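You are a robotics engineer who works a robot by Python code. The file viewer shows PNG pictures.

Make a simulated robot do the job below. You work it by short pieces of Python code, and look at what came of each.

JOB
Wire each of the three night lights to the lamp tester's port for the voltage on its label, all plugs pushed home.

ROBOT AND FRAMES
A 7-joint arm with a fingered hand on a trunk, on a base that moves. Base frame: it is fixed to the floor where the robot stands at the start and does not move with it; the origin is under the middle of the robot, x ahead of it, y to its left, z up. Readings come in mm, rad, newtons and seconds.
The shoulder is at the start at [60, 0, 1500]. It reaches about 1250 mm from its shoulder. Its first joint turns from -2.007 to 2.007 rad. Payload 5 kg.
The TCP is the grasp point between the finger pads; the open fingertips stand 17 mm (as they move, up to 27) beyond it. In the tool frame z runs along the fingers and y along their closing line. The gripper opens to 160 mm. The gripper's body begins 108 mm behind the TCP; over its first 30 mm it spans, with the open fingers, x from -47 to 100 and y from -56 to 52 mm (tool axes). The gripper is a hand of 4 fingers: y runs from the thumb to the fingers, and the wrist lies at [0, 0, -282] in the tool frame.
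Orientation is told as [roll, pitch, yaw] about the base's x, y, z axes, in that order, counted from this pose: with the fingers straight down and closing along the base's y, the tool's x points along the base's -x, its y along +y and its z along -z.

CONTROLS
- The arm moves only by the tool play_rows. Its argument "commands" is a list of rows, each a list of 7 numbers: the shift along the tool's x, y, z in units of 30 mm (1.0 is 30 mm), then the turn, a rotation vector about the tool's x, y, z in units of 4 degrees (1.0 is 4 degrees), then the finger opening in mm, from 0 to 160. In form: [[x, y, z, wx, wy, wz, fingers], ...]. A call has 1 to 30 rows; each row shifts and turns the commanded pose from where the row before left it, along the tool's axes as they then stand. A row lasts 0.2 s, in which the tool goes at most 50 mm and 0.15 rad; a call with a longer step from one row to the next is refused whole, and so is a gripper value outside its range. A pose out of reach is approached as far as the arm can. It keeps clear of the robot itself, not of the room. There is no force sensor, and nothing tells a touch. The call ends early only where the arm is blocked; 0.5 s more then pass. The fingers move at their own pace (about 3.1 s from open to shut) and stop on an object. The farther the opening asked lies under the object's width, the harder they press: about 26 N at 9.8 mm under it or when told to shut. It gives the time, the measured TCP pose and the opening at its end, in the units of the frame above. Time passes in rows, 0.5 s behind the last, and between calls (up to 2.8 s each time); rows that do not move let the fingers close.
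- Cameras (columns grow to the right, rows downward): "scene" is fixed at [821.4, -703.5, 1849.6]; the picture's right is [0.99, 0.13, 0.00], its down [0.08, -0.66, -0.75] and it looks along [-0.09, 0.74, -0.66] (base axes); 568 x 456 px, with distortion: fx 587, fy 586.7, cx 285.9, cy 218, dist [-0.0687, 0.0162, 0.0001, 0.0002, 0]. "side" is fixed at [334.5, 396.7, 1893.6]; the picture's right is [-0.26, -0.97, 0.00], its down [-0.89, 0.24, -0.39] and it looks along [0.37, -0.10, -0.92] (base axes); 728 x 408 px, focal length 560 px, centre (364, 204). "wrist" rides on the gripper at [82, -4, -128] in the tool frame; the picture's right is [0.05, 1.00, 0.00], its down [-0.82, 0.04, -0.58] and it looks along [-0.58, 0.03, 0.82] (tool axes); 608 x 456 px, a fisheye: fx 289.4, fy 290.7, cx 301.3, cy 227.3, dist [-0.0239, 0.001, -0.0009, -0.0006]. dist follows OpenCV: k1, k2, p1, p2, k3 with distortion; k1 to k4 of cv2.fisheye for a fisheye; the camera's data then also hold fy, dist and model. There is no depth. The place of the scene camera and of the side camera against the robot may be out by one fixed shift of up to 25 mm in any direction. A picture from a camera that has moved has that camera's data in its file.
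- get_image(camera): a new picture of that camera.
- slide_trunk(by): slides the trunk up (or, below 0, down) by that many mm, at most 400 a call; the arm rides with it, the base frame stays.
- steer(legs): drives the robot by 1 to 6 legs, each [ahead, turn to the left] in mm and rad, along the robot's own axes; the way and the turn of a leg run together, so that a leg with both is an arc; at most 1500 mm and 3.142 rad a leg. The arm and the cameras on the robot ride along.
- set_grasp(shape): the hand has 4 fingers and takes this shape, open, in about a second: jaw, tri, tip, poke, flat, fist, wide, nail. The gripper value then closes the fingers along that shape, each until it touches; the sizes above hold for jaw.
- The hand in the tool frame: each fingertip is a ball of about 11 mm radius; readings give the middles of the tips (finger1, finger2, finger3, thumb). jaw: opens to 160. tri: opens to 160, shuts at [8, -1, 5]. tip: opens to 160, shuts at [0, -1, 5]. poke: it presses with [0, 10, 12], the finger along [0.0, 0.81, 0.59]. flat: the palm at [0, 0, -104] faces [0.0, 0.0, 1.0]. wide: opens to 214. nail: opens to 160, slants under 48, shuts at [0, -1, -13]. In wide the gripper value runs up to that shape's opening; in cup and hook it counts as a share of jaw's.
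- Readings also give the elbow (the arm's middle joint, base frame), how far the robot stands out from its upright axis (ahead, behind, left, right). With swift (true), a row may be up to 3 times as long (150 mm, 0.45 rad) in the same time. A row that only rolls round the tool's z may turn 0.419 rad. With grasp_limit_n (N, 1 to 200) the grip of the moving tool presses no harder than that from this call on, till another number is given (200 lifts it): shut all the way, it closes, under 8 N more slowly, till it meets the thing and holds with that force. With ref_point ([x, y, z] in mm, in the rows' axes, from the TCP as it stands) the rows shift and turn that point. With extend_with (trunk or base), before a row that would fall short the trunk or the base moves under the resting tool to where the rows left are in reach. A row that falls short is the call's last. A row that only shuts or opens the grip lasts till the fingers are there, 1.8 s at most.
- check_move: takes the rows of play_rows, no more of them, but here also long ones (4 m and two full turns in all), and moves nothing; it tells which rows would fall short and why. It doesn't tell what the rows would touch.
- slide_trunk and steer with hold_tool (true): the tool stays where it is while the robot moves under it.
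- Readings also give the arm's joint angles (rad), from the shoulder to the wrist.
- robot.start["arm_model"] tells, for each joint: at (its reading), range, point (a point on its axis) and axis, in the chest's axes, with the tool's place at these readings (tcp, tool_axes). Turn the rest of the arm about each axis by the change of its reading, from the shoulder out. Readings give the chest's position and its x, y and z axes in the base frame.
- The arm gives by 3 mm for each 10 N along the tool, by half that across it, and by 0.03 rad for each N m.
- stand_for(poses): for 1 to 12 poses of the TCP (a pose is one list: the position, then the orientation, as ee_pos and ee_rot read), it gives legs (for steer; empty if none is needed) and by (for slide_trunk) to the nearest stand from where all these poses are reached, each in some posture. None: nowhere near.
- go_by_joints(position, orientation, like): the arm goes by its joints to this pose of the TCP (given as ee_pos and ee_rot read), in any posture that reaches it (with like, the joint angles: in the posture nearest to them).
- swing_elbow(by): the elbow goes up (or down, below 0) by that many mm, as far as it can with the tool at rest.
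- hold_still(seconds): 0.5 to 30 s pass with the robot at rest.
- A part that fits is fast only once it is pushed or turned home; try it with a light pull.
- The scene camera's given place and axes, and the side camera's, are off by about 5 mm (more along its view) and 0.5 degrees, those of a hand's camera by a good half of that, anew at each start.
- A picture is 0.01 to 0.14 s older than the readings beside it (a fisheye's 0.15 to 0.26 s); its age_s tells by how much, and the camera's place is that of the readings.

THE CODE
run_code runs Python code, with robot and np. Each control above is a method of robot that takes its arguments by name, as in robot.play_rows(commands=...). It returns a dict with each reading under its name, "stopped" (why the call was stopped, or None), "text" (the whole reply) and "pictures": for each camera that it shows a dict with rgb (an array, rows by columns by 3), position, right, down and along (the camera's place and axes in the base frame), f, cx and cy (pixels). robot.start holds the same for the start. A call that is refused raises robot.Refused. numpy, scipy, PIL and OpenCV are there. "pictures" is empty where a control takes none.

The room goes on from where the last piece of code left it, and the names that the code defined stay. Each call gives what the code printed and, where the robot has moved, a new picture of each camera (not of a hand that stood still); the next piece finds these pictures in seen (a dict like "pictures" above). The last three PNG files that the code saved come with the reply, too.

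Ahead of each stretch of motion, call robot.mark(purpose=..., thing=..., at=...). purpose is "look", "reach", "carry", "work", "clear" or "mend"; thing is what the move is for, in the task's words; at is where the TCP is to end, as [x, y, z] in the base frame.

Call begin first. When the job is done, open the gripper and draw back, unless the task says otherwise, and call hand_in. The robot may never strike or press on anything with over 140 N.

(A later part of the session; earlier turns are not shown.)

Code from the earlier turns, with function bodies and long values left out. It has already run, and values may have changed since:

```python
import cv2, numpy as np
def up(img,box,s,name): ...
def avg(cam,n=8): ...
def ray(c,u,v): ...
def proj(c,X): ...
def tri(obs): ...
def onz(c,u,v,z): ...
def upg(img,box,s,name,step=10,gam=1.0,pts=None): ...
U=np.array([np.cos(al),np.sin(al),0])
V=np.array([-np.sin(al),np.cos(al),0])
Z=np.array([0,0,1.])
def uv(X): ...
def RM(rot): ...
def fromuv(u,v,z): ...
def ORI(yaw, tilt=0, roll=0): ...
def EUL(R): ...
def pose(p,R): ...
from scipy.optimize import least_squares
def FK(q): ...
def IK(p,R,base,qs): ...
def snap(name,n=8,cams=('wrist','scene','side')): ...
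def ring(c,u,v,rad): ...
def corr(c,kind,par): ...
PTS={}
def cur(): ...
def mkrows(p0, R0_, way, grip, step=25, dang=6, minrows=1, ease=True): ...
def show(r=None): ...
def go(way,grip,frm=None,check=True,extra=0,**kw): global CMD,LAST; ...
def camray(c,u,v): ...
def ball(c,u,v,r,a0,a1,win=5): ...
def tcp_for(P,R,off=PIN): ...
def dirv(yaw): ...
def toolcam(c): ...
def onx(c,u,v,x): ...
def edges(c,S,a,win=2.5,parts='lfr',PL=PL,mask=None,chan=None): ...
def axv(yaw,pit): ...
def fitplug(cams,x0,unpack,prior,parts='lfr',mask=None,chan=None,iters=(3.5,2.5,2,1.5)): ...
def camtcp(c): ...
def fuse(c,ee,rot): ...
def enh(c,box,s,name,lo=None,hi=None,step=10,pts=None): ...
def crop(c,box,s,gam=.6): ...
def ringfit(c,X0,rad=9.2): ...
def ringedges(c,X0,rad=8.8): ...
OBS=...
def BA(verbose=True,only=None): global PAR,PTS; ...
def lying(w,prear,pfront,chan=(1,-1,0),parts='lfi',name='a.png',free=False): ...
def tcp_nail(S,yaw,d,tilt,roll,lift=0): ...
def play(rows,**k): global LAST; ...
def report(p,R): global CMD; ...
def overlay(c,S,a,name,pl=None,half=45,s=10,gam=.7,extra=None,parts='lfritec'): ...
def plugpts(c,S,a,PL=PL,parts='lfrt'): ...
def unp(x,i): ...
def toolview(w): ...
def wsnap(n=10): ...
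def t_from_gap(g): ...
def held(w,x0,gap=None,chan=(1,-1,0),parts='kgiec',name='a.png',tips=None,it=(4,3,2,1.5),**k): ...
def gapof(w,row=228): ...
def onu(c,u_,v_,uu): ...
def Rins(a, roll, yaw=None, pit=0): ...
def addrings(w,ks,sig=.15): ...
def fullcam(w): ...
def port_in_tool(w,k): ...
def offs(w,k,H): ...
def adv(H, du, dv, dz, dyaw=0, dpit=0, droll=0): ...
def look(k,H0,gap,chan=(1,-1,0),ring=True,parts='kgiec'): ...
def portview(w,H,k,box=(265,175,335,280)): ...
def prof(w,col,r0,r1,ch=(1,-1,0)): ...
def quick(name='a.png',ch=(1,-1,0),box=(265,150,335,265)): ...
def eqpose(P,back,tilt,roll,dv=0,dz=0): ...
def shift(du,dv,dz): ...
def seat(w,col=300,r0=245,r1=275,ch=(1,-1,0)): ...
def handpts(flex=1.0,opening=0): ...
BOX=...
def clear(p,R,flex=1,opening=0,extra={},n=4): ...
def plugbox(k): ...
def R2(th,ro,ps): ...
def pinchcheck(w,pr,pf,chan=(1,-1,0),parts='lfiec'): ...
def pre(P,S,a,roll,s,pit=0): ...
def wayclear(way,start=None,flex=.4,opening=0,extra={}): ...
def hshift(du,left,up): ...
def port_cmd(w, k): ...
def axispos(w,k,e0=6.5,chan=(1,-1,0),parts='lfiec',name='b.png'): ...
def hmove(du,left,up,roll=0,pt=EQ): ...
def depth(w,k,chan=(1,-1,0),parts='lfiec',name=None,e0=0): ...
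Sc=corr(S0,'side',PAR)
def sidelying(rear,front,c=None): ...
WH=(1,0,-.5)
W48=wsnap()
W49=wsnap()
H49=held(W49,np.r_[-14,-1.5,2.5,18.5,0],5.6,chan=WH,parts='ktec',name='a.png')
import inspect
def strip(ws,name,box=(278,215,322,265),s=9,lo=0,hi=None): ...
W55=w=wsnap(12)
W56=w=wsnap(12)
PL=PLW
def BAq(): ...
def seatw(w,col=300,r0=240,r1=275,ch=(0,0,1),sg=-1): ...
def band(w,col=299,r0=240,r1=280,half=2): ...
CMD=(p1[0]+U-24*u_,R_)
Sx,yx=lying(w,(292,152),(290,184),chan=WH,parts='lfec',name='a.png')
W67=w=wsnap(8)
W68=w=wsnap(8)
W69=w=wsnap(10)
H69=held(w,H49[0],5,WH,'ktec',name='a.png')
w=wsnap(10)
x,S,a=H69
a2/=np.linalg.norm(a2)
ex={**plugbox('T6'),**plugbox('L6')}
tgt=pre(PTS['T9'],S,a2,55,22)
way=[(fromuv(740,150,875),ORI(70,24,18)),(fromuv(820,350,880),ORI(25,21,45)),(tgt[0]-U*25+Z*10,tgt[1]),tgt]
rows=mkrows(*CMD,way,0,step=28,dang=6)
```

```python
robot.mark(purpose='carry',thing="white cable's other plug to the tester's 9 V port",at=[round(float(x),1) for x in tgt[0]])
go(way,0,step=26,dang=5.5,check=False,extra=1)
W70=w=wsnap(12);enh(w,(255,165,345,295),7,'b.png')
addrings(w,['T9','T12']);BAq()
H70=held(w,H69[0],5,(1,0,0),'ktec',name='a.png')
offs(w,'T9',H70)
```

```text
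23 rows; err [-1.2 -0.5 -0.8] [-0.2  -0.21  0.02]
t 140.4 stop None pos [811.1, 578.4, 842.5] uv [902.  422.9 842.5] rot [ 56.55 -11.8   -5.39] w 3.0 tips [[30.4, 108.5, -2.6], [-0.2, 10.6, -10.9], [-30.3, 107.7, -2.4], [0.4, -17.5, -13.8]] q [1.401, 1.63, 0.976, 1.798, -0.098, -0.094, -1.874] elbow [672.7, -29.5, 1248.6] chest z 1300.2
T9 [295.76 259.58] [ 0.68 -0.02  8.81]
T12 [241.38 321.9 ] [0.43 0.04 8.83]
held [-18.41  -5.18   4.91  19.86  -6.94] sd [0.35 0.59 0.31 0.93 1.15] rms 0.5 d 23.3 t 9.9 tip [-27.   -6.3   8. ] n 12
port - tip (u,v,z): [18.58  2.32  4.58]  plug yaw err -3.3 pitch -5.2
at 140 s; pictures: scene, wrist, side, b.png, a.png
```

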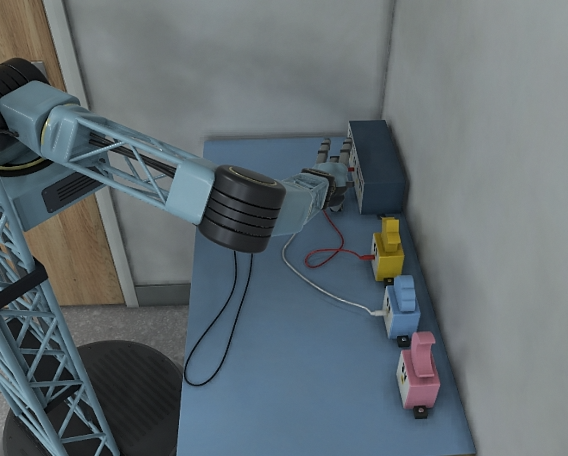

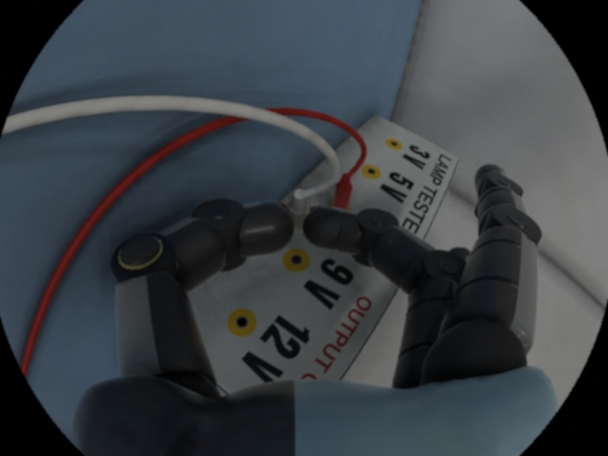

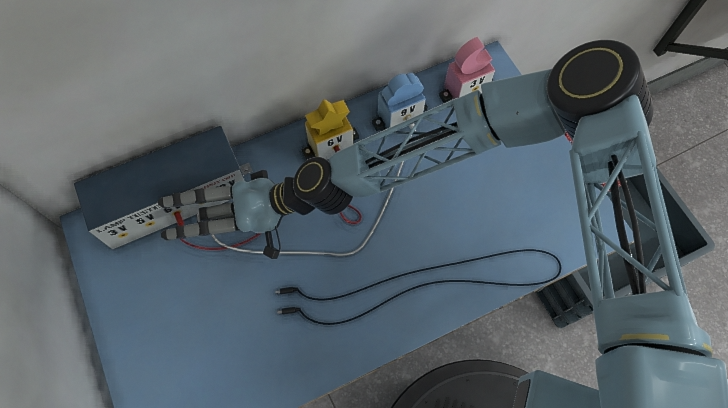

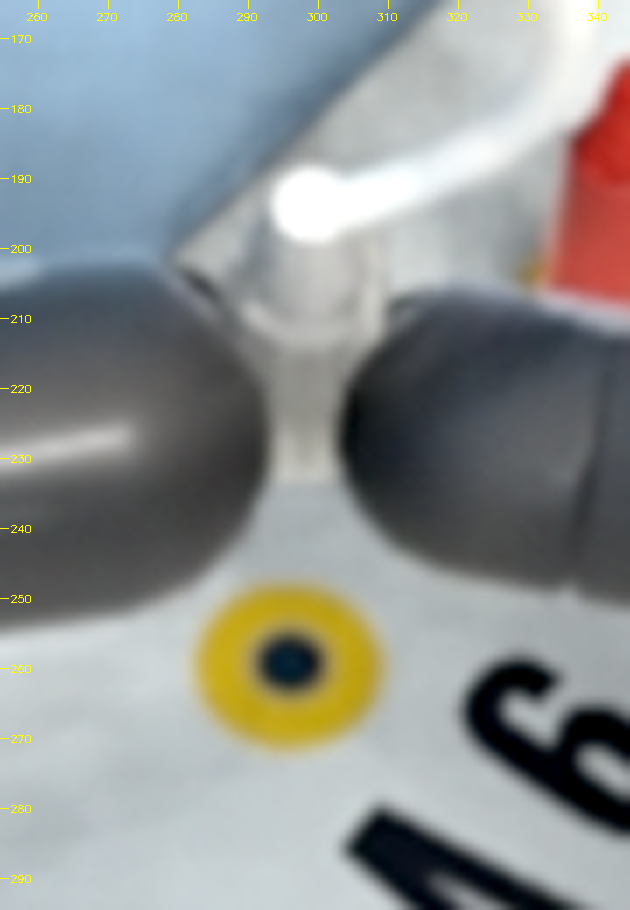

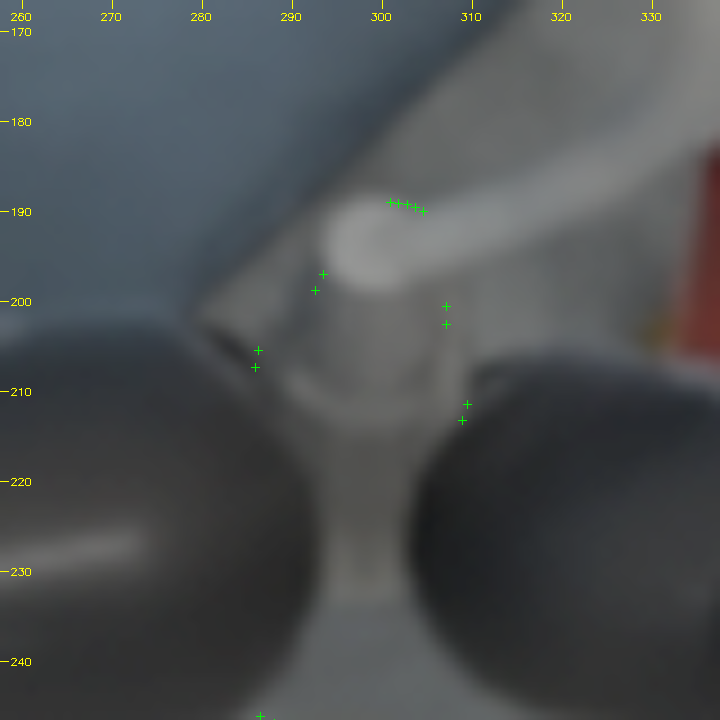

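```python
def heldpts(w,disc,front=None,tipe=None,t0=9.9,ps=None,x0=(-14,-1.5,2.5,20,0),name='a.png',col=None):
    c=toolview(w);tips=np.array(w['tips'],float);bm=np.array([0,-3.0,-12.6])
    ax=lambda th,ps:np.array([-np.cos(np.radians(th))*np.cos(np.radians(ps)),np.sin(np.radians(ps)),np.sin(np.radians(th))*np.cos(np.radians(ps))])
    def f(x):
        S,a=x[:3],ax(x[3],x[4]);dn=np.array([a[2],0,-a[0]]);r=[((S-bm)@dn-t0)/.1]
        r+=list((proj(c,(S-a*(PL['L']+PL['Lr']))[None])[0]-disc)/.3)
        if front is not None: r.append((proj(c,plugpts(c,S,a,PL,'g')[0])[4,1]-front)/.3)
        if tipe is not None: r.append((proj(c,plugpts(c,S,a,PL,'t')[0])[1,1]-tipe)/.4)
        if col is not None: r.append((proj(c,(S+a*col[0])[None])[0,0]-col[1])/.3)
        r.append(x[4]/3)
        return np.array(r)
    s=least_squares(f,x0);x=s.x;S,a=x[:3],ax(x[3],x[4])
    print('held',x.round(2),'res',s.fun.round(1),'d',round((S-bm)@a,1),'tip',(S+a*PL['l']).round(1))
    if name: overlay(c,S,a,name,half=40,s=9,parts='lfitec')
    return x,S,a
Ha=heldpts(W69,(300.2,188.8),240.5,244.3,col=(9,295.5),name='b.png')
H70=heldpts(W70,(298.7,193.6),233.5,col=(-8,297.6))
offs(W70,'T9',H70)
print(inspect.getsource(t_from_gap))
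```

```text
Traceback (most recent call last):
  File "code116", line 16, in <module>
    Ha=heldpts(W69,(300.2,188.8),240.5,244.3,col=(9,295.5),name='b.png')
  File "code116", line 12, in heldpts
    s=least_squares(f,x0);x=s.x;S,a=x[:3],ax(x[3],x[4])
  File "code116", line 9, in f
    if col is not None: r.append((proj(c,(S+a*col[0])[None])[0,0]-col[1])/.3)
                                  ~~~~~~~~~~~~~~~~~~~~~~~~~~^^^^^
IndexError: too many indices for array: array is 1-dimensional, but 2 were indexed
at 140 s; pictures: none, as the robot has not moved
```

```python
def heldpts(w,disc,front=None,tipe=None,t0=9.9,x0=(-14,-1.5,2.5,20,0),name='a.png',col=None):
    c=toolview(w);bm=np.array([0,-3.0,-12.6])
    ax=lambda th,ps:np.array([-np.cos(np.radians(th))*np.cos(np.radians(ps)),np.sin(np.radians(ps)),np.sin(np.radians(th))*np.cos(np.radians(ps))])
    def f(x):
        S,a=x[:3],ax(x[3],x[4]);dn=np.array([a[2],0,-a[0]]);r=[((S-bm)@dn-t0)/.1]
        r+=list((proj(c,S-a*(PL['L']+PL['Lr']))-disc)/.3)
        if front is not None: r.append((proj(c,plugpts(c,S,a,PL,'g')[0])[4,1]-front)/.3)
        if tipe is not None: r.append((proj(c,plugpts(c,S,a,PL,'t')[0])[1,1]-tipe)/.4)
        if col is not None: r.append((proj(c,S+a*col[0])[0]-col[1])/.3)
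        r.append(x[4]/3)
        return np.array(r)
    s=least_squares(f,x0);x=s.x;S,a=x[:3],ax(x[3],x[4])
    print('held',x.round(2),'res',s.fun.round(1),'d',round((S-bm)@a,1),'tip',(S+a*PL['l']).round(1))
    if name: overlay(c,S,a,name,half=40,s=9,parts='lfitec')
    return x,S,a
Ha=heldpts(W69,(300.2,188.8),240.5,244.3,col=(9,295.5),name='b.png')
H70=heldpts(W70,(298.7,193.6),233.5,col=(-8,297.6))
offs(W70,'T9',H70)
```

```text
held [-15.03  -2.19   3.73  20.87  -0.97] res [ 0.  -0.  -0.1  0.7 -0.7  0.  -0.3] d 19.8 tip [-23.6  -2.3   7. ]
held [-11.65  -1.73   7.01  33.57   0.74] res [-0.   0.   0.  -0.  -0.   0.2] d 20.6 tip [-19.3  -1.6  12.1]
port - tip (u,v,z): [24.52 -5.59  4.52]  plug yaw err 12.3 pitch -6.8
at 140 s; pictures: b.png, a.png
```

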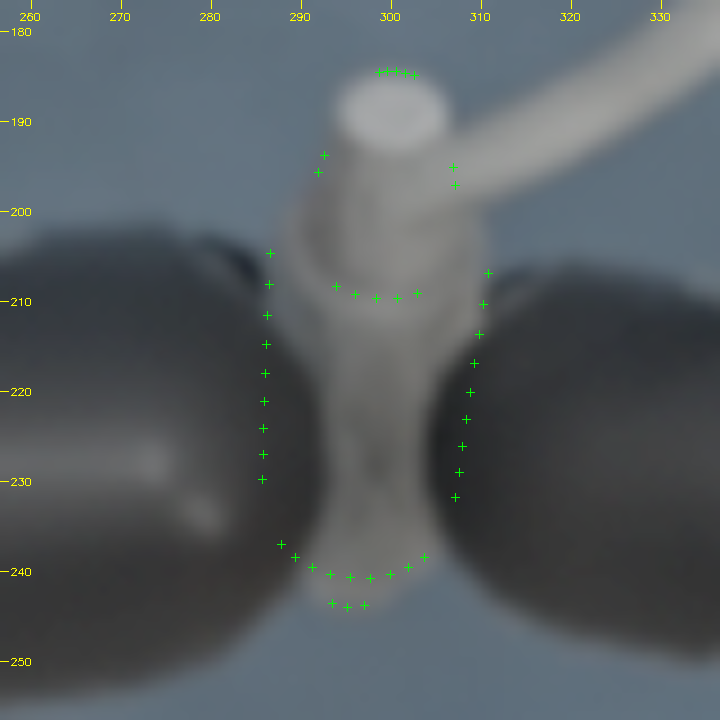

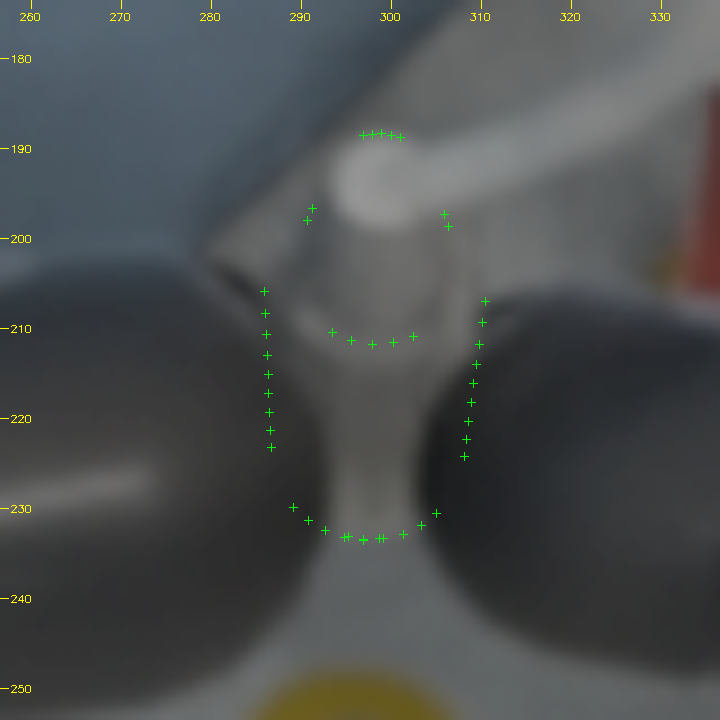

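```python
x,S,a=H70
for roll in (46,48,50,52,55):
    print(roll,'in',clear(*pre(PTS['T9'],S,a,roll,-3),1,0,ex), ' open',clear(*pre(PTS['T9'],S,a,roll,-3),0,8,ex,2))
for tilt in (27,33):
  for roll in (46,48,50,52):
    print('eq',tilt,roll,clear(*eqpose(PTS['T9'],21,tilt,roll),1,7,ex,3),clear(*eqpose(PTS['T9'],28,tilt,roll),0,19,ex,2))
```

```text
46 in [(0.2, 'f3', 'tester'), (15.1, 'th', 'tester'), (15.5, 'f2', 'tester'), (17.7, 'th', 'table')]  open [(15.2, 'th', 'tester'), (15.4, 'f2', 'tester')]
48 in [(2.1, 'f3', 'tester'), (15.1, 'th', 'tester'), (15.2, 'th', 'table'), (15.5, 'f2', 'tester')]  open [(13.7, 'th', 'table'), (15.2, 'th', 'tester')]
50 in [(4.0, 'f3', 'tester'), (12.6, 'th', 'table'), (15.1, 'th', 'tester'), (15.5, 'f2', 'tester')]  open [(11.1, 'th', 'table'), (15.2, 'th', 'tester')]
52 in [(5.8, 'f3', 'tester'), (10.1, 'th', 'table'), (15.1, 'th', 'tester'), (15.5, 'f2', 'tester')]  open [(8.5, 'th', 'table'), (15.2, 'th', 'tester')]
55 in [(6.4, 'th', 'table'), (8.2, 'f3', 'tester'), (15.1, 'th', 'tester'), (15.5, 'f2', 'tester')]  open [(4.7, 'th', 'table'), (15.2, 'th', 'tester')]
eq 27 46 [(-10.6, 'f3', 'tester'), (7.7, 'th', 'table'), (8.9, 'th', 'tester')] [(3.4, 'th', 'table'), (15.9, 'th', 'tester')]
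eq 27 48 [(-8.4, 'f3', 'tester'), (6.6, 'th', 'table'), (8.9, 'th', 'tester')] [(2.1, 'th', 'table'), (15.9, 'th', 'tester')]
eq 27 50 [(-6.1, 'f3', 'tester'), (4.6, 'th', 'table'), (8.9, 'th', 'tester')] [(0.9, 'th', 'table'), (15.9, 'th', 'tester')]
eq 27 52 [(-4.0, 'f3', 'tester'), (2.2, 'th', 'table'), (8.9, 'th', 'tester')] [(-0.4, 'th', 'table'), (15.9, 'th', 'tester')]
eq 33 46 [(-8.1, 'f3', 'tester'), (7.5, 'th', 'table'), (8.9, 'th', 'tester')] [(3.1, 'th', 'table'), (15.9, 'th', 'tester')]
eq 33 48 [(-5.9, 'f3', 'tester'), (5.6, 'th', 'table'), (8.9, 'th', 'tester')] [(1.8, 'th', 'table'), (15.9, 'th', 'tester')]
eq 33 50 [(-3.8, 'f3', 'tester'), (3.3, 'th', 'table'), (8.9, 'th', 'tester')] [(0.6, 'th', 'table'), (15.9, 'th', 'tester')]
eq 33 52 [(-1.8, 'f3', 'tester'), (0.9, 'th', 'table'), (8.9, 'th', 'tester')] [(-1.4, 'th', 'table'), (15.9, 'th', 'tester')]
at 140 s; pictures: none, as the robot has not moved
```

```python
Pc=port_cmd(W70,'T9')
tgt=pre(Pc,S,a,51,7.5)
print(uv(CMD[0]),uv(tgt[0]))
go([tgt],0,step=6,dang=3.5,check=False,extra=1,grasp_limit_n=15)
W71=w=wsnap(14);enh(w,(265,175,335,265),9,'b.png')
addrings(w,['T9','T12']);BAq()
```

```text
[903.2 423.2 843.3] [919.8 422.6 845. ]
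6 rows; err [1.6 0.3 0.1] [-0.04  0.1   0.07]
t 141.9 stop None pos [830.3, 581.5, 845.1] uv [921.4 422.5 845.1] rot [ 55.63 -19.77 -17.19] w 2.0 tips [[30.1, 94.9, 5.0], [-0.2, 10.6, -10.9], [-29.7, 94.8, 3.7], [0.1, -16.2, -14.3]] q [1.381, 1.662, 0.993, 1.885, -0.051, -0.468, -1.944] elbow [673.0, -21.3, 1233.6] chest z 1300.0
T9 [296.07 243.48] [-6.25  5.99  2.71]
T12 [233.08 299.62] [-2.65  0.89  8.75]
at 142 s; pictures: scene, wrist, side, b.png
```

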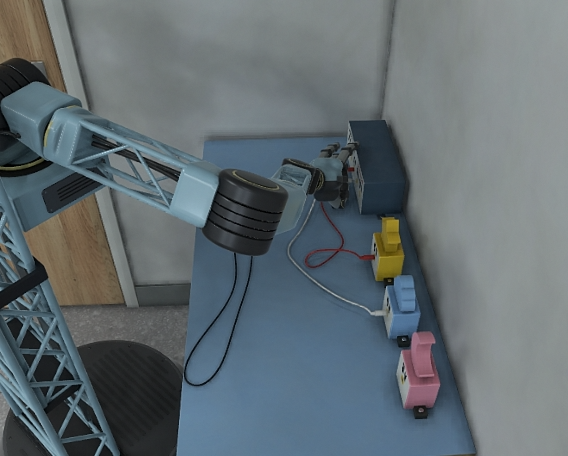

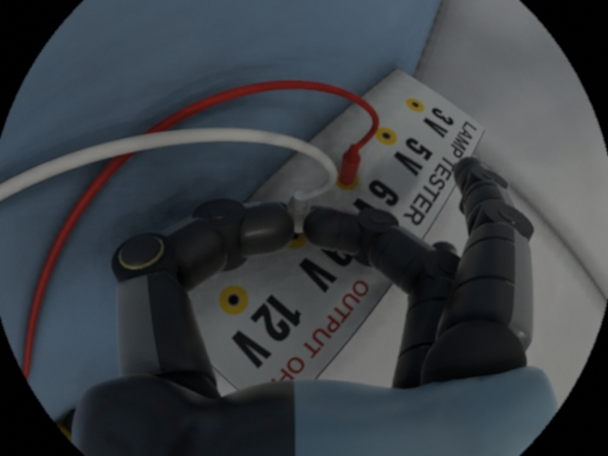

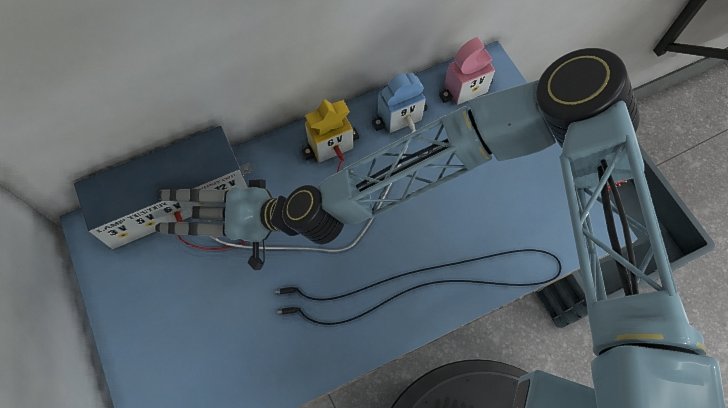

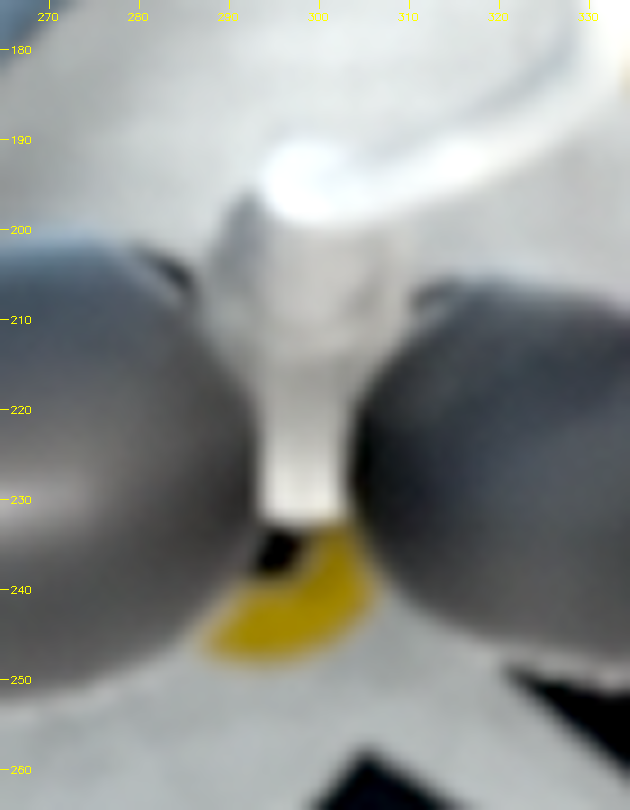

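```python
OBS[:]=[o for o in OBS if not (o[1] is W71 and o[0]=='T9')]
BAq()
c=fullcam(w)
for k in ('T9','T5','T3'):
    p_,x_=ringedges(c,PTS[k]);print(k,p_.round(2),x_.round(2),proj(c,PTS[k]).round(2))
    if k!='T9' and abs(x_[2]-8.8)<.5: OBS.append((k,w,'wrist',*p_,.2))
BAq();c=fullcam(w)
th=np.radians(np.arange(0,360,15));ring=lambda k,r:PTS[k]+r*(np.outer(np.cos(th),V)+np.outer(np.sin(th),Z))
enh(w,(265,175,335,265),9,'b.png',lo=20,hi=190,pts=np.vstack([proj(c,ring('T9',8.8)),proj(c,ring('T9',3.3))]))
print(prof(w,298,186,194,(1,1,1)),prof(w,298,228,238,(0,0,1)))
H71=heldpts(w,(298.6,194.9),233.1,col=(-8,297.9))
d=offs(w,'T9',H71)
R=CMD[1];l=R[:,1]-(R[:,1]@U)*U;l/=np.linalg.norm(l);u_=np.cross(U,l);print('left',d@l,'up',d@u_)
```

```text
T9 [294.12 238.01] [-1.65  1.87  6.74] [293.61 234.27]
T5 [385.82 135.57] [-0.36  0.37  8.63] [385.66 135.07]
T3 [414.79 104.49] [-0.59  0.48  8.53] [414.62 103.91]
190.34 232.63
held [-11.7   -1.48   7.65  34.93   1.1 ] res [-0.   0.   0.  -0.  -0.   0.4] d 21.2 tip [-19.2  -1.3  12.9]
port - tip (u,v,z): [ 5.7  -2.73 -0.76]  plug yaw err 1.3 pitch -0.7
left -2.310478537979617 up 1.6455416613962113
at 142 s; pictures: b.png, a.png
```

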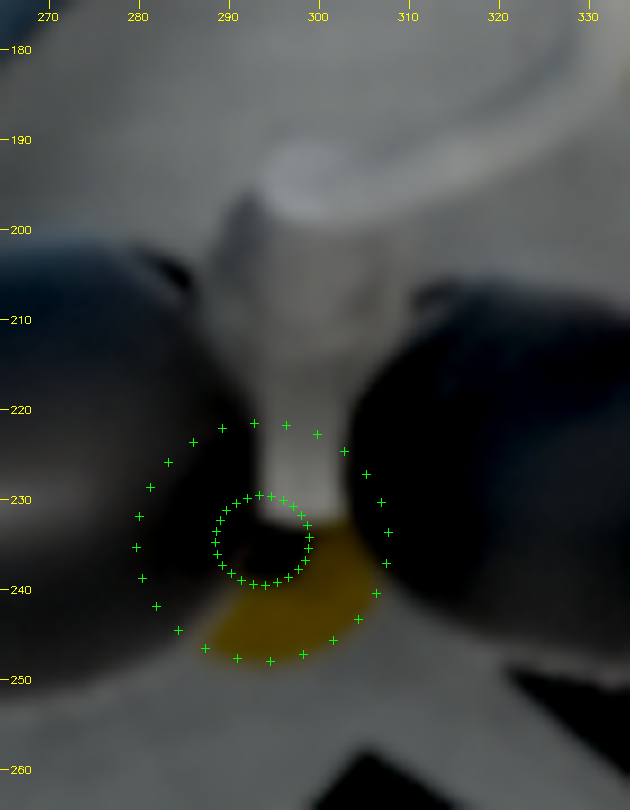

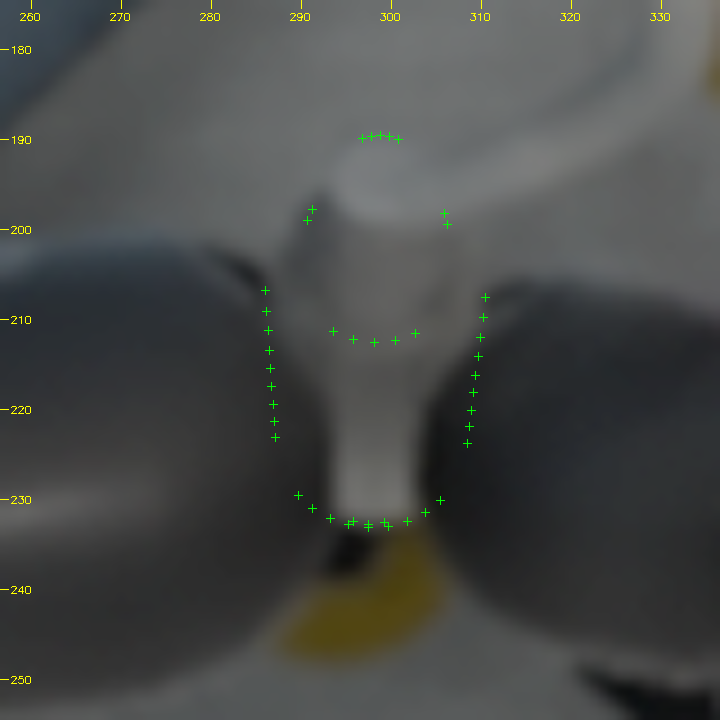

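```python
def lu(w,d):
    R=w['R'];l=R[:,1]-(R[:,1]@U)*U;l/=np.linalg.norm(l);u_=np.cross(U,l);print('du',round(d@U,2),'left',round(d@l,2),'up',round(d@u_,2));return d@U,d@l,d@u_
def port_px(w,px,k):
    # port centre from its pixel, on the panel's plane, in the tool frame
    from scipy.optimize import least_squares
    c=fullcam(w);t=toolcam(w)
    s=least_squares(lambda x:proj(c,PTS[k]+x[0]*V+x[1]*Z)-px,[0,0]);X=PTS[k]+s.x[0]*V+s.x[1]*Z-c['position']
    return t['position']+(X@c['right'])*t['right']+(X@c['down'])*t['down']+(X@c['along'])*t['along']
Hb=heldpts(W55,(299.3,180.3),237.3,241.9,col=(9,297.3),name='a.png')
d=W55['R']@(port_px(W55,(298.0,241.4),'L9')-(Hb[1]+Hb[2]*PL['l']));lu(W55,d)
print(proj(fullcam(W55),PTS['L9']))
d=W71['R']@(port_px(W71,(293.7,234.3),'T9')-(H71[1]+H71[2]*PL['l']));lu(W71,d)
```

```text
held [-10.93  -1.52   1.32  17.85   0.98] res [ 0.   0.  -0.1  0.2 -0.2 -0.   0.3] d 14.7 tip [-19.7  -1.4   4.1]
du 3.77 left 0.63 up -0.45
[296.94308945 241.51296395]
du 5.7 left -2.29 up 1.5
at 142 s; pictures: a.png
```

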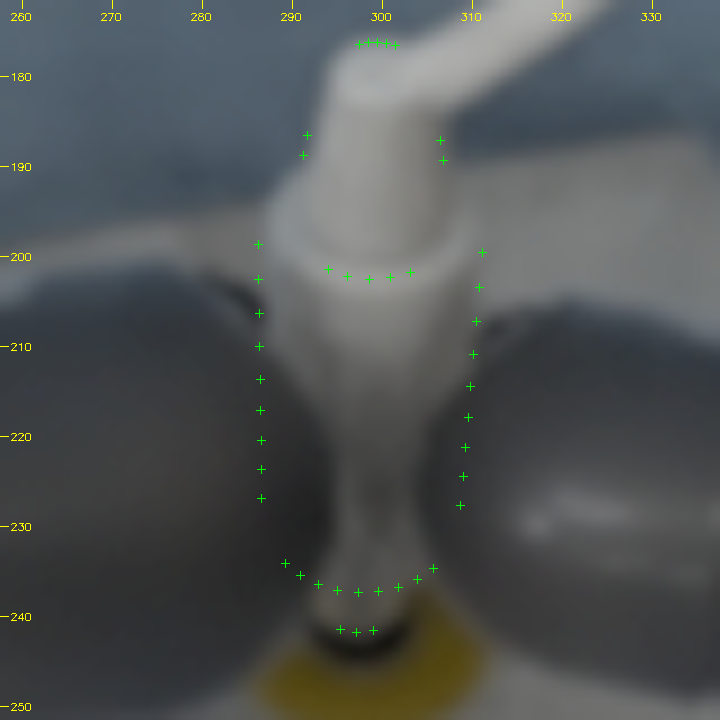

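```python
go([hshift(2.6,-2.3,1.7)],0,step=2.2,check=False,extra=1)
W72=w=wsnap(14)
addrings(w,['T12','T5']);BAq();c=fullcam(w)
enh(w,(265,175,335,265),9,'b.png',lo=10,hi=150,pts=np.vstack([proj(c,ring('T9',8.8)),proj(c,ring('T9',3.3))])[::3])
print(prof(w,298,186,194,(1,1,1)),prof(w,298,228,238,(0,0,1)),proj(c,PTS['T9']))
strip([W55,W71,W72],'a.png',box=(278,215,322,265))
```

```text
3 rows; err [-0.3  1.6 -1. ] [-0.04  0.1   0.07]
t 142.8 stop None pos [831.4, 580.6, 843.3] uv [922.3 421.4 843.3] rot [ 55.63 -19.77 -17.19] w 2.0 tips [[30.1, 94.9, 5.0], [-0.2, 10.6, -10.9], [-29.7, 93.4, 4.2], [0.1, -16.2, -14.3]] q [1.384, 1.663, 0.991, 1.878, -0.056, -0.459, -1.943] elbow [671.2, -19.8, 1228.3] chest z 1300.0
T12 [237.23 296.34] [ 0.56 -0.61  8.78]
T5 [389.44 132.39] [ 0.38 -0.3   8.55]
190.18 232.6 [298.24628406 230.66030475]
at 143 s; pictures: scene, wrist, side, b.png, a.png
```

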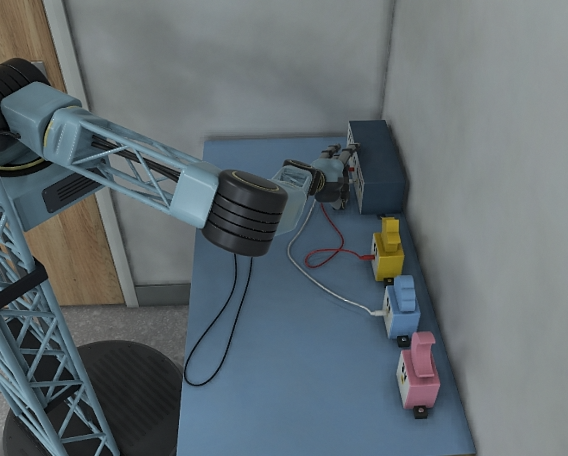

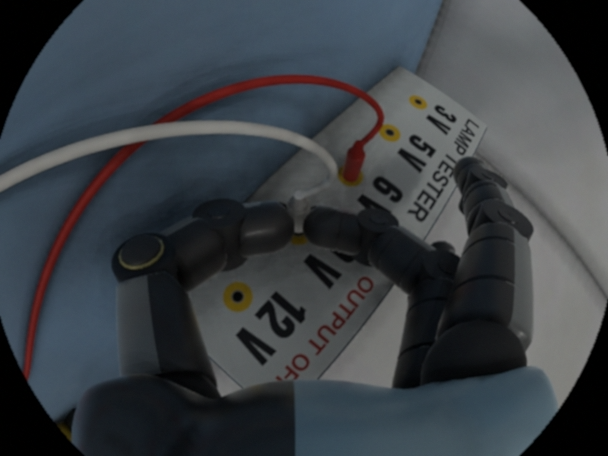

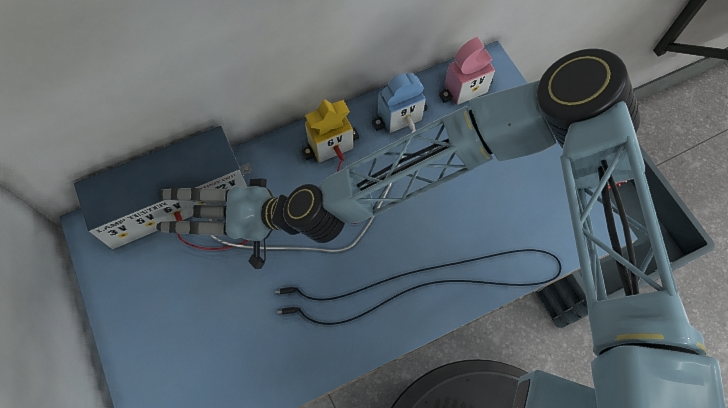

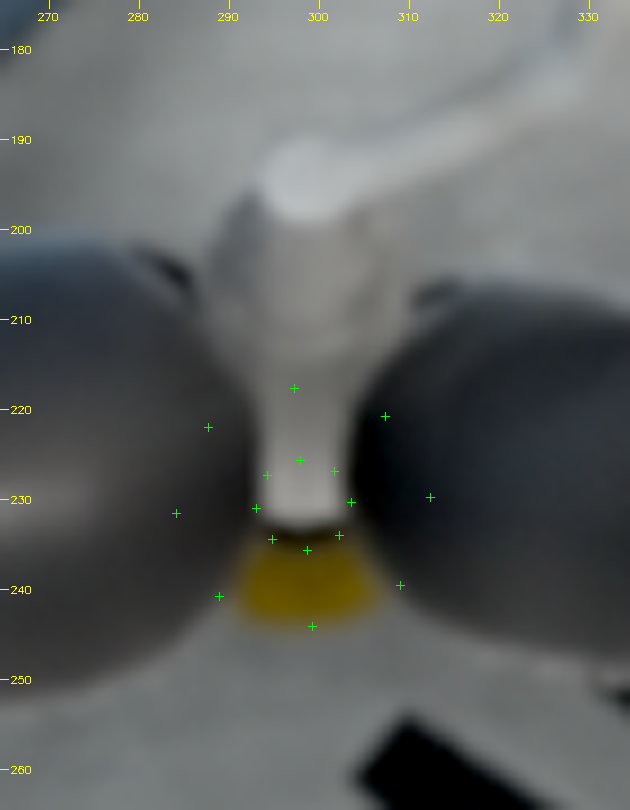

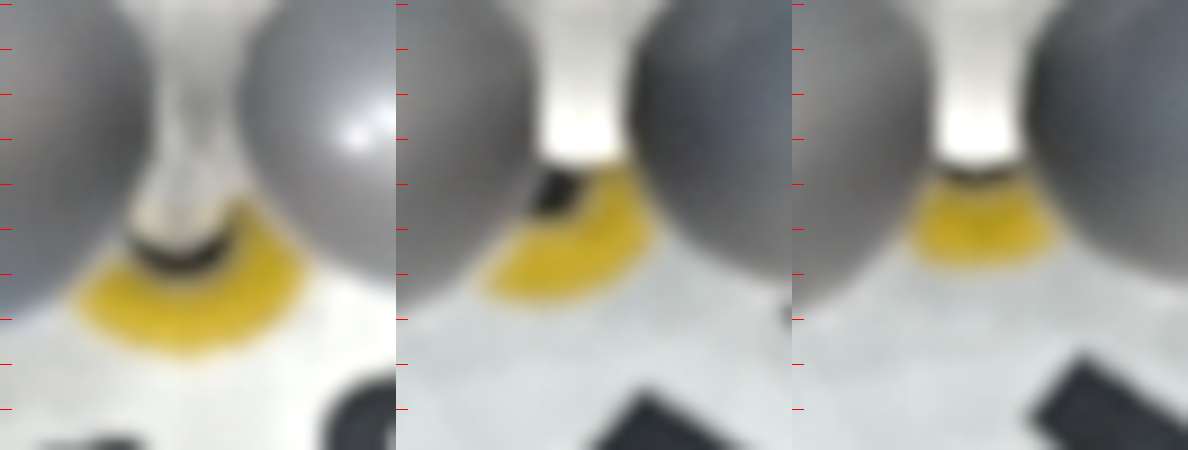

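```python
H72=heldpts(w,(298.5,194.8),233.1,col=(-8,297.9),name=None)
du,dl,dup=lu(w,offs(w,'T9',H72))
dl=float(np.clip(dl*.5,-.3,.3));dup=float(np.clip(dup*.7+.2,-.5,.6))
robot.mark(purpose='work',thing="white cable's other plug into the tester's 9 V port",at=[round(float(x),1) for x in hshift(10.5,0,0)[0]])
go([hshift(2,dl,dup),hshift(du+7,dl,dup)],0,step=1.6,ease=False,check=False)
W73=w=wsnap(14)
enh(w,(265,165,335,265),8,'b.png',lo=10,hi=150)
print(prof(w,298,176,194,(1,1,1)),seatw(w,298,222,250))
strip([W56,W72,W73],'a.png',box=(278,215,322,265))
```

```text
held [-11.69  -1.46   7.61  34.86   1.19] res [-0.   0.   0.  -0.  -0.   0.4] d 21.2 tip [-19.2  -1.3  12.9]
port - tip (u,v,z): [3.63 0.49 0.17]  plug yaw err 1.4 pitch -0.6
du 3.63 left 0.44 up -0.27
7 rows; err [-0.9  0.8 -0.1] [-0.04  0.1   0.07]
t 144.6 stop None pos [841.3, 581.8, 844.4] uv [932.3 420.8 844.4] rot [ 55.63 -19.77 -17.19] w 1.4 tips [[30.1, 94.9, 5.0], [-0.1, 9.8, -12.4], [-29.7, 93.4, 4.2], [0.2, -16.9, -12.9]] q [1.374, 1.658, 0.993, 1.855, -0.052, -0.442, -1.936] elbow [674.3, -16.7, 1230.4] chest z 1300.0
184.29 (np.float64(230.82), np.float64(239.46), np.float64(8.64))
at 145 s; pictures: scene, wrist, side, b.png, a.png
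```

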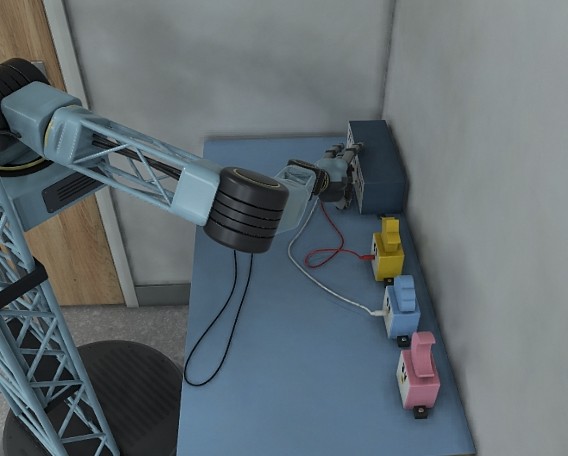

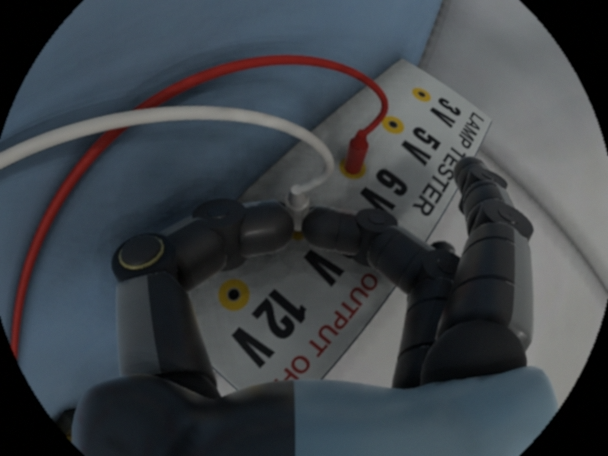

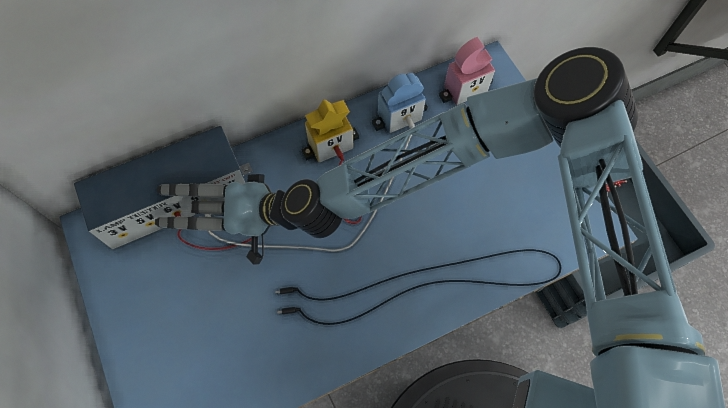

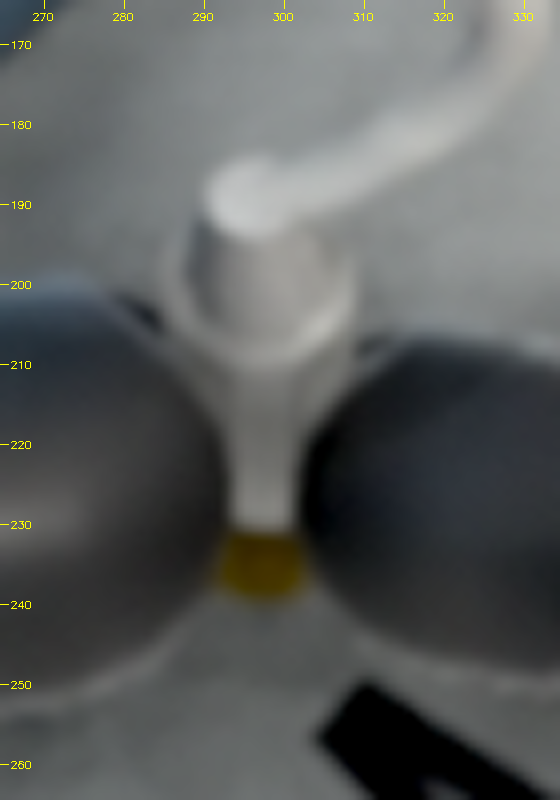

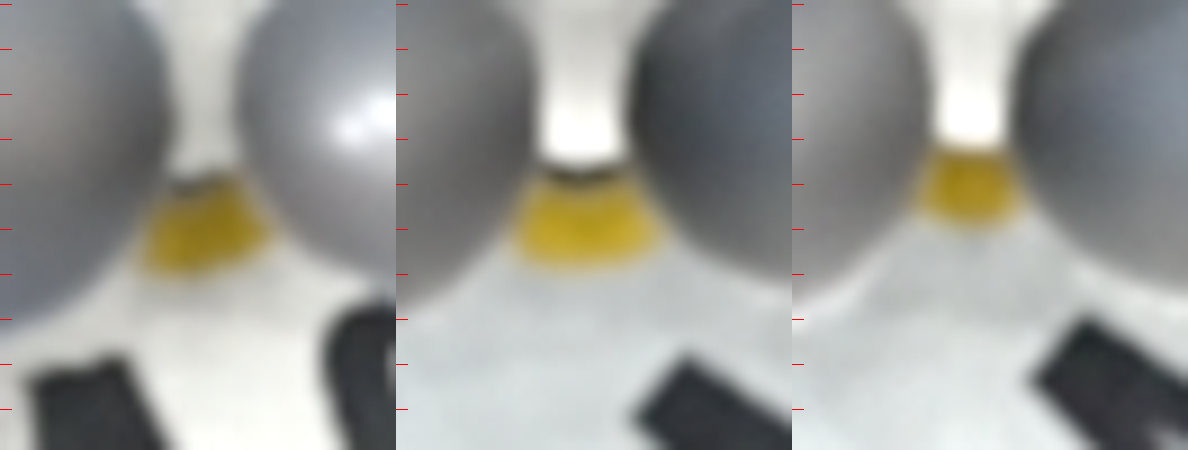

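```python
robot.mark(purpose='work',thing="white cable's plug at the tester's 9 V port: shift the grip back",at=[round(float(x),1) for x in hshift(-9,0,0)[0]])
play([[0,0,0,0,0,0,7]]*2)
W74=w=wsnap(14)
enh(w,(265,165,335,265),8,'b.png',lo=10,hi=150)
print(prof(w,297,172,194,(1,1,1)),seatw(w,298,220,250));show()
```

```text
184.1 (np.float64(230.01), np.float64(238.86), np.float64(8.84))
t 146.3 stop None pos [840.8, 582.1, 842.8] uv [931.9 421.2 842.8] rot [ 55.63 -19.77 -17.19] w 7.3 tips [[30.0, 124.0, -14.0], [0.3, 14.4, -12.3], [-30.5, 119.3, -9.9], [-0.9, -17.1, -14.2]] q [1.374, 1.658, 0.993, 1.854, -0.052, -0.44, -1.936] elbow [674.3, -16.7, 1230.4] chest z 1300.0
at 146 s; pictures: scene, wrist, side, b.png
```

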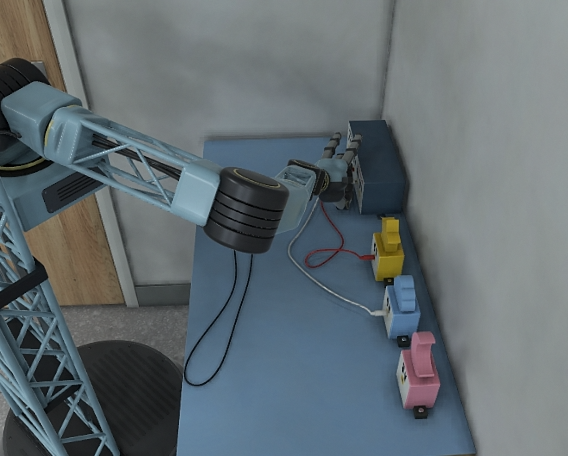

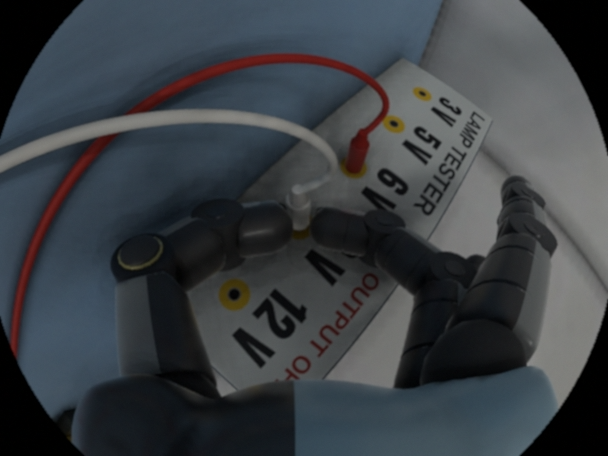

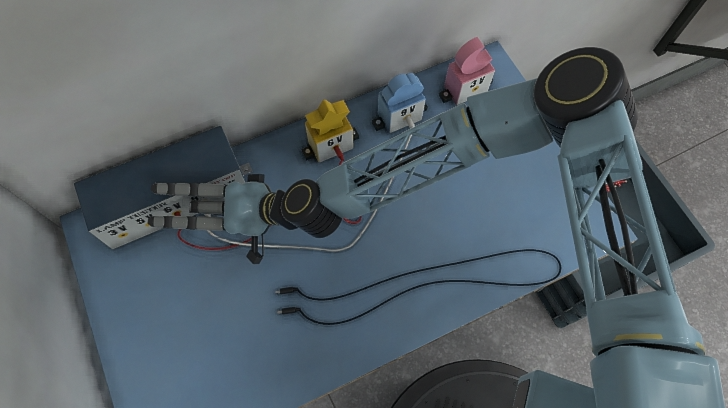

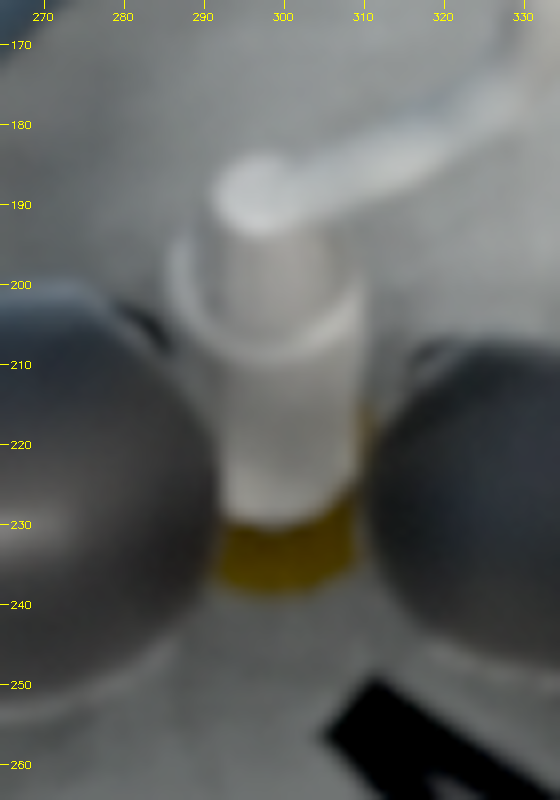

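```python
go([hshift(-5,-2.0,-0.5)],7,step=2.5,check=False)
W75=w=wsnap(14)
enh(w,(265,165,335,265),8,'b.png',lo=10,hi=150)
print(prof(w,300,178,198,(1,1,1)),seatw(w,301,222,254))
strip([W73,W74,W75],'a.png',box=(278,175,322,255),s=8)
```

```text
3 rows; err [-0.5  0.5 -1.1] [-0.04  0.1   0.07]
t 147.5 stop None pos [836.9, 579.8, 841.5] uv [927.6 419.7 841.5] rot [ 55.63 -19.77 -17.19] w 7.0 tips [[30.0, 124.0, -14.0], [0.3, 14.4, -12.3], [-30.5, 121.3, -12.4], [-0.1, -15.9, -13.6]] q [1.388, 1.669, 1.0, 1.868, -0.04, -0.449, -1.965] elbow [674.6, -23.5, 1227.0] chest z 1298.6
191.86 (np.float64(233.82), np.float64(242.47), np.float64(8.65))
at 147 s; pictures: scene, wrist, side, b.png, a.png
```

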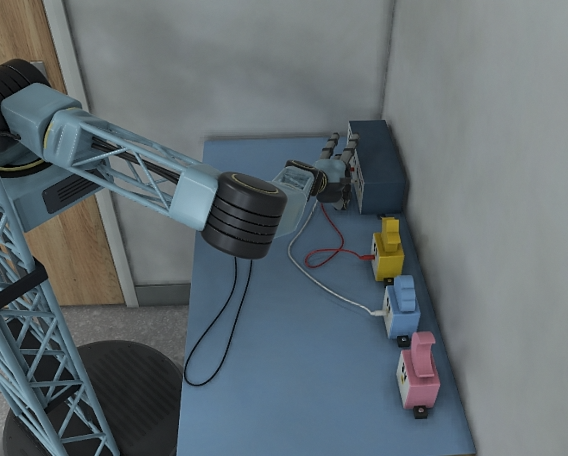

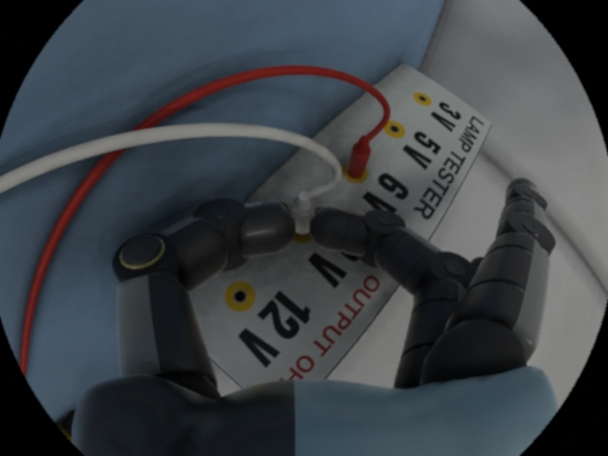

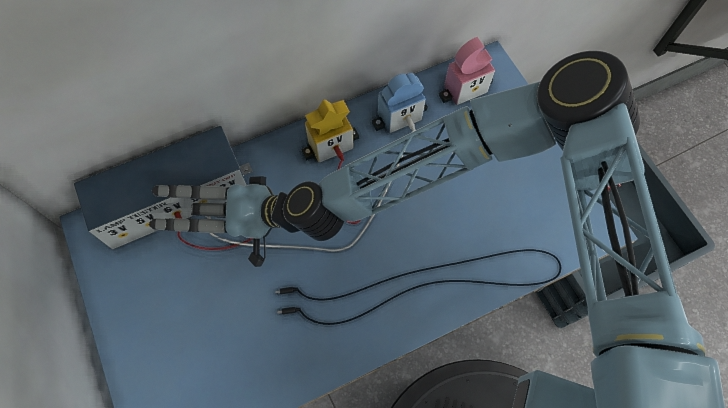

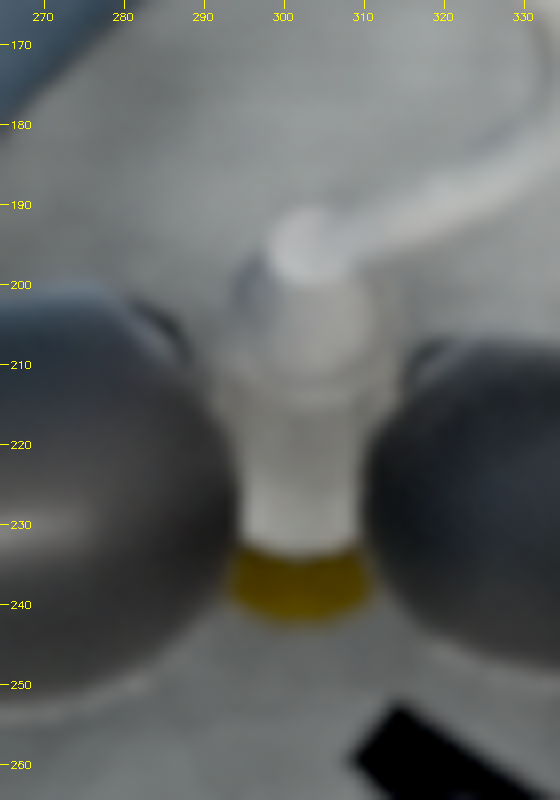

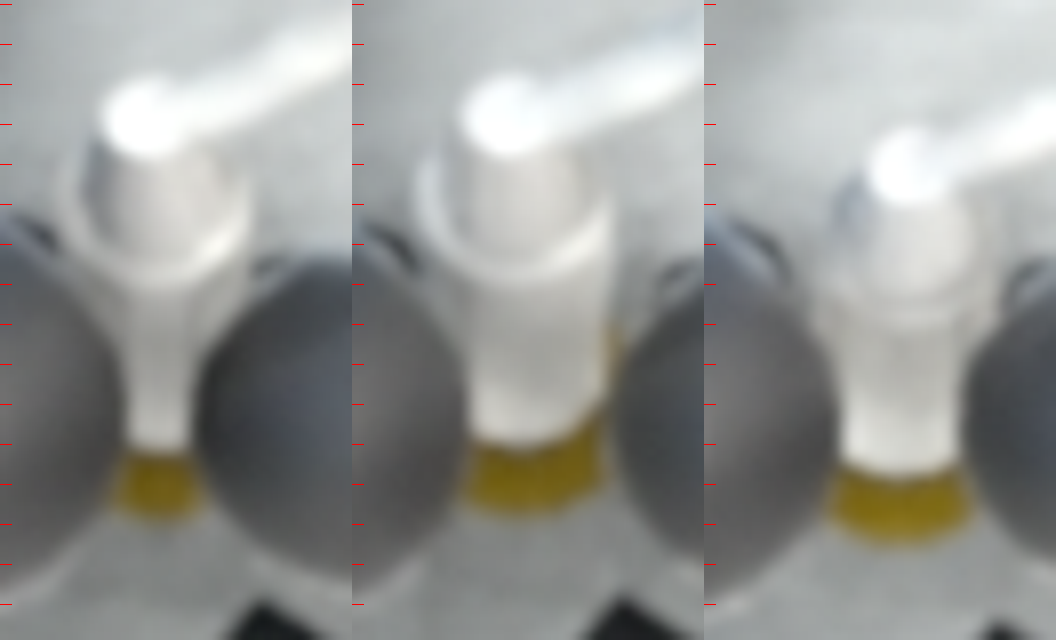

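```python
addrings(w,['T12','T5']);BAq()
P=port_cmd(w,'T9');print(proj(fullcam(w),PTS['T9']))
tgt=eqpose(P,28.5,34,49.5,dz=-0.6)
print(uv(tgt[0]),uv(CMD[0]),clear(*eqpose(PTS['T9'],28.5,34,49.5,dz=-.6),0,16,ex))
robot.mark(purpose='reach',thing="white cable's plug at the tester's 9 V port",at=[round(float(x),1) for x in tgt[0]])
play([[0,0,0,0,0,0,16]])
go([tgt],16,step=4,dang=3,check=False)
W76=w=wsnap(14);enh(w,(255,165,345,285),7,'a.png',lo=10,hi=150)
addrings(w,['T9','T12']);BAq()
print(seatw(w,300,232,270))
x=axispos(w,'T9',6.5,chan=(0,0,1),parts='lfe',name='b.png')
```

```text
T12 [239.51 296.11] [ 0.02 -0.46  8.83]
T5 [394.18 128.89] [ 0.67 -0.28  8.55]
[302.28804858 228.38380645]
[928.5 428.3 836.1] [928.  419.1 842.6] [(1.3, 'th', 'table'), (16.5, 'th', 'tester'), (17.2, 'f2', 'tester'), (24.8, 'f2', 'pT6')]
3 rows; err [-0.9  0.1  0. ] [-0.18 -0.09 -0.  ]
t 149.6 stop None pos [835.3, 588.6, 836.1] uv [927.6 428.6 836.1] rot [ 54.55 -21.43 -16.73] w 15.8 tips [[30.0, 124.0, -14.0], [-0.5, 18.4, -11.6], [-29.9, 120.2, -10.6], [-0.3, -21.2, -14.6]] q [1.356, 1.665, 0.99, 1.861, -0.04, -0.482, -1.969] elbow [678.4, -9.1, 1227.6] chest z 1298.7
T9 [299.73 242.37] [ 1.35 -0.49  8.94]
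T12 [235.02 309.99] [ 1.19 -0.15  8.82]
(np.float64(248.72), np.float64(256.99), np.float64(8.27))
e,yaw,pitch,offs [ 4.68  0.63  0.37 -0.25 -0.43] sd [1.21 0.34 0.41 0.11 0.32] rms 0.75 | pads: back of shoulder 24.5 left -0.0 up 2.4 | from face 29.2 left -0.6 up 1.8
at 150 s; pictures: scene, wrist, side, a.png, b.png
```

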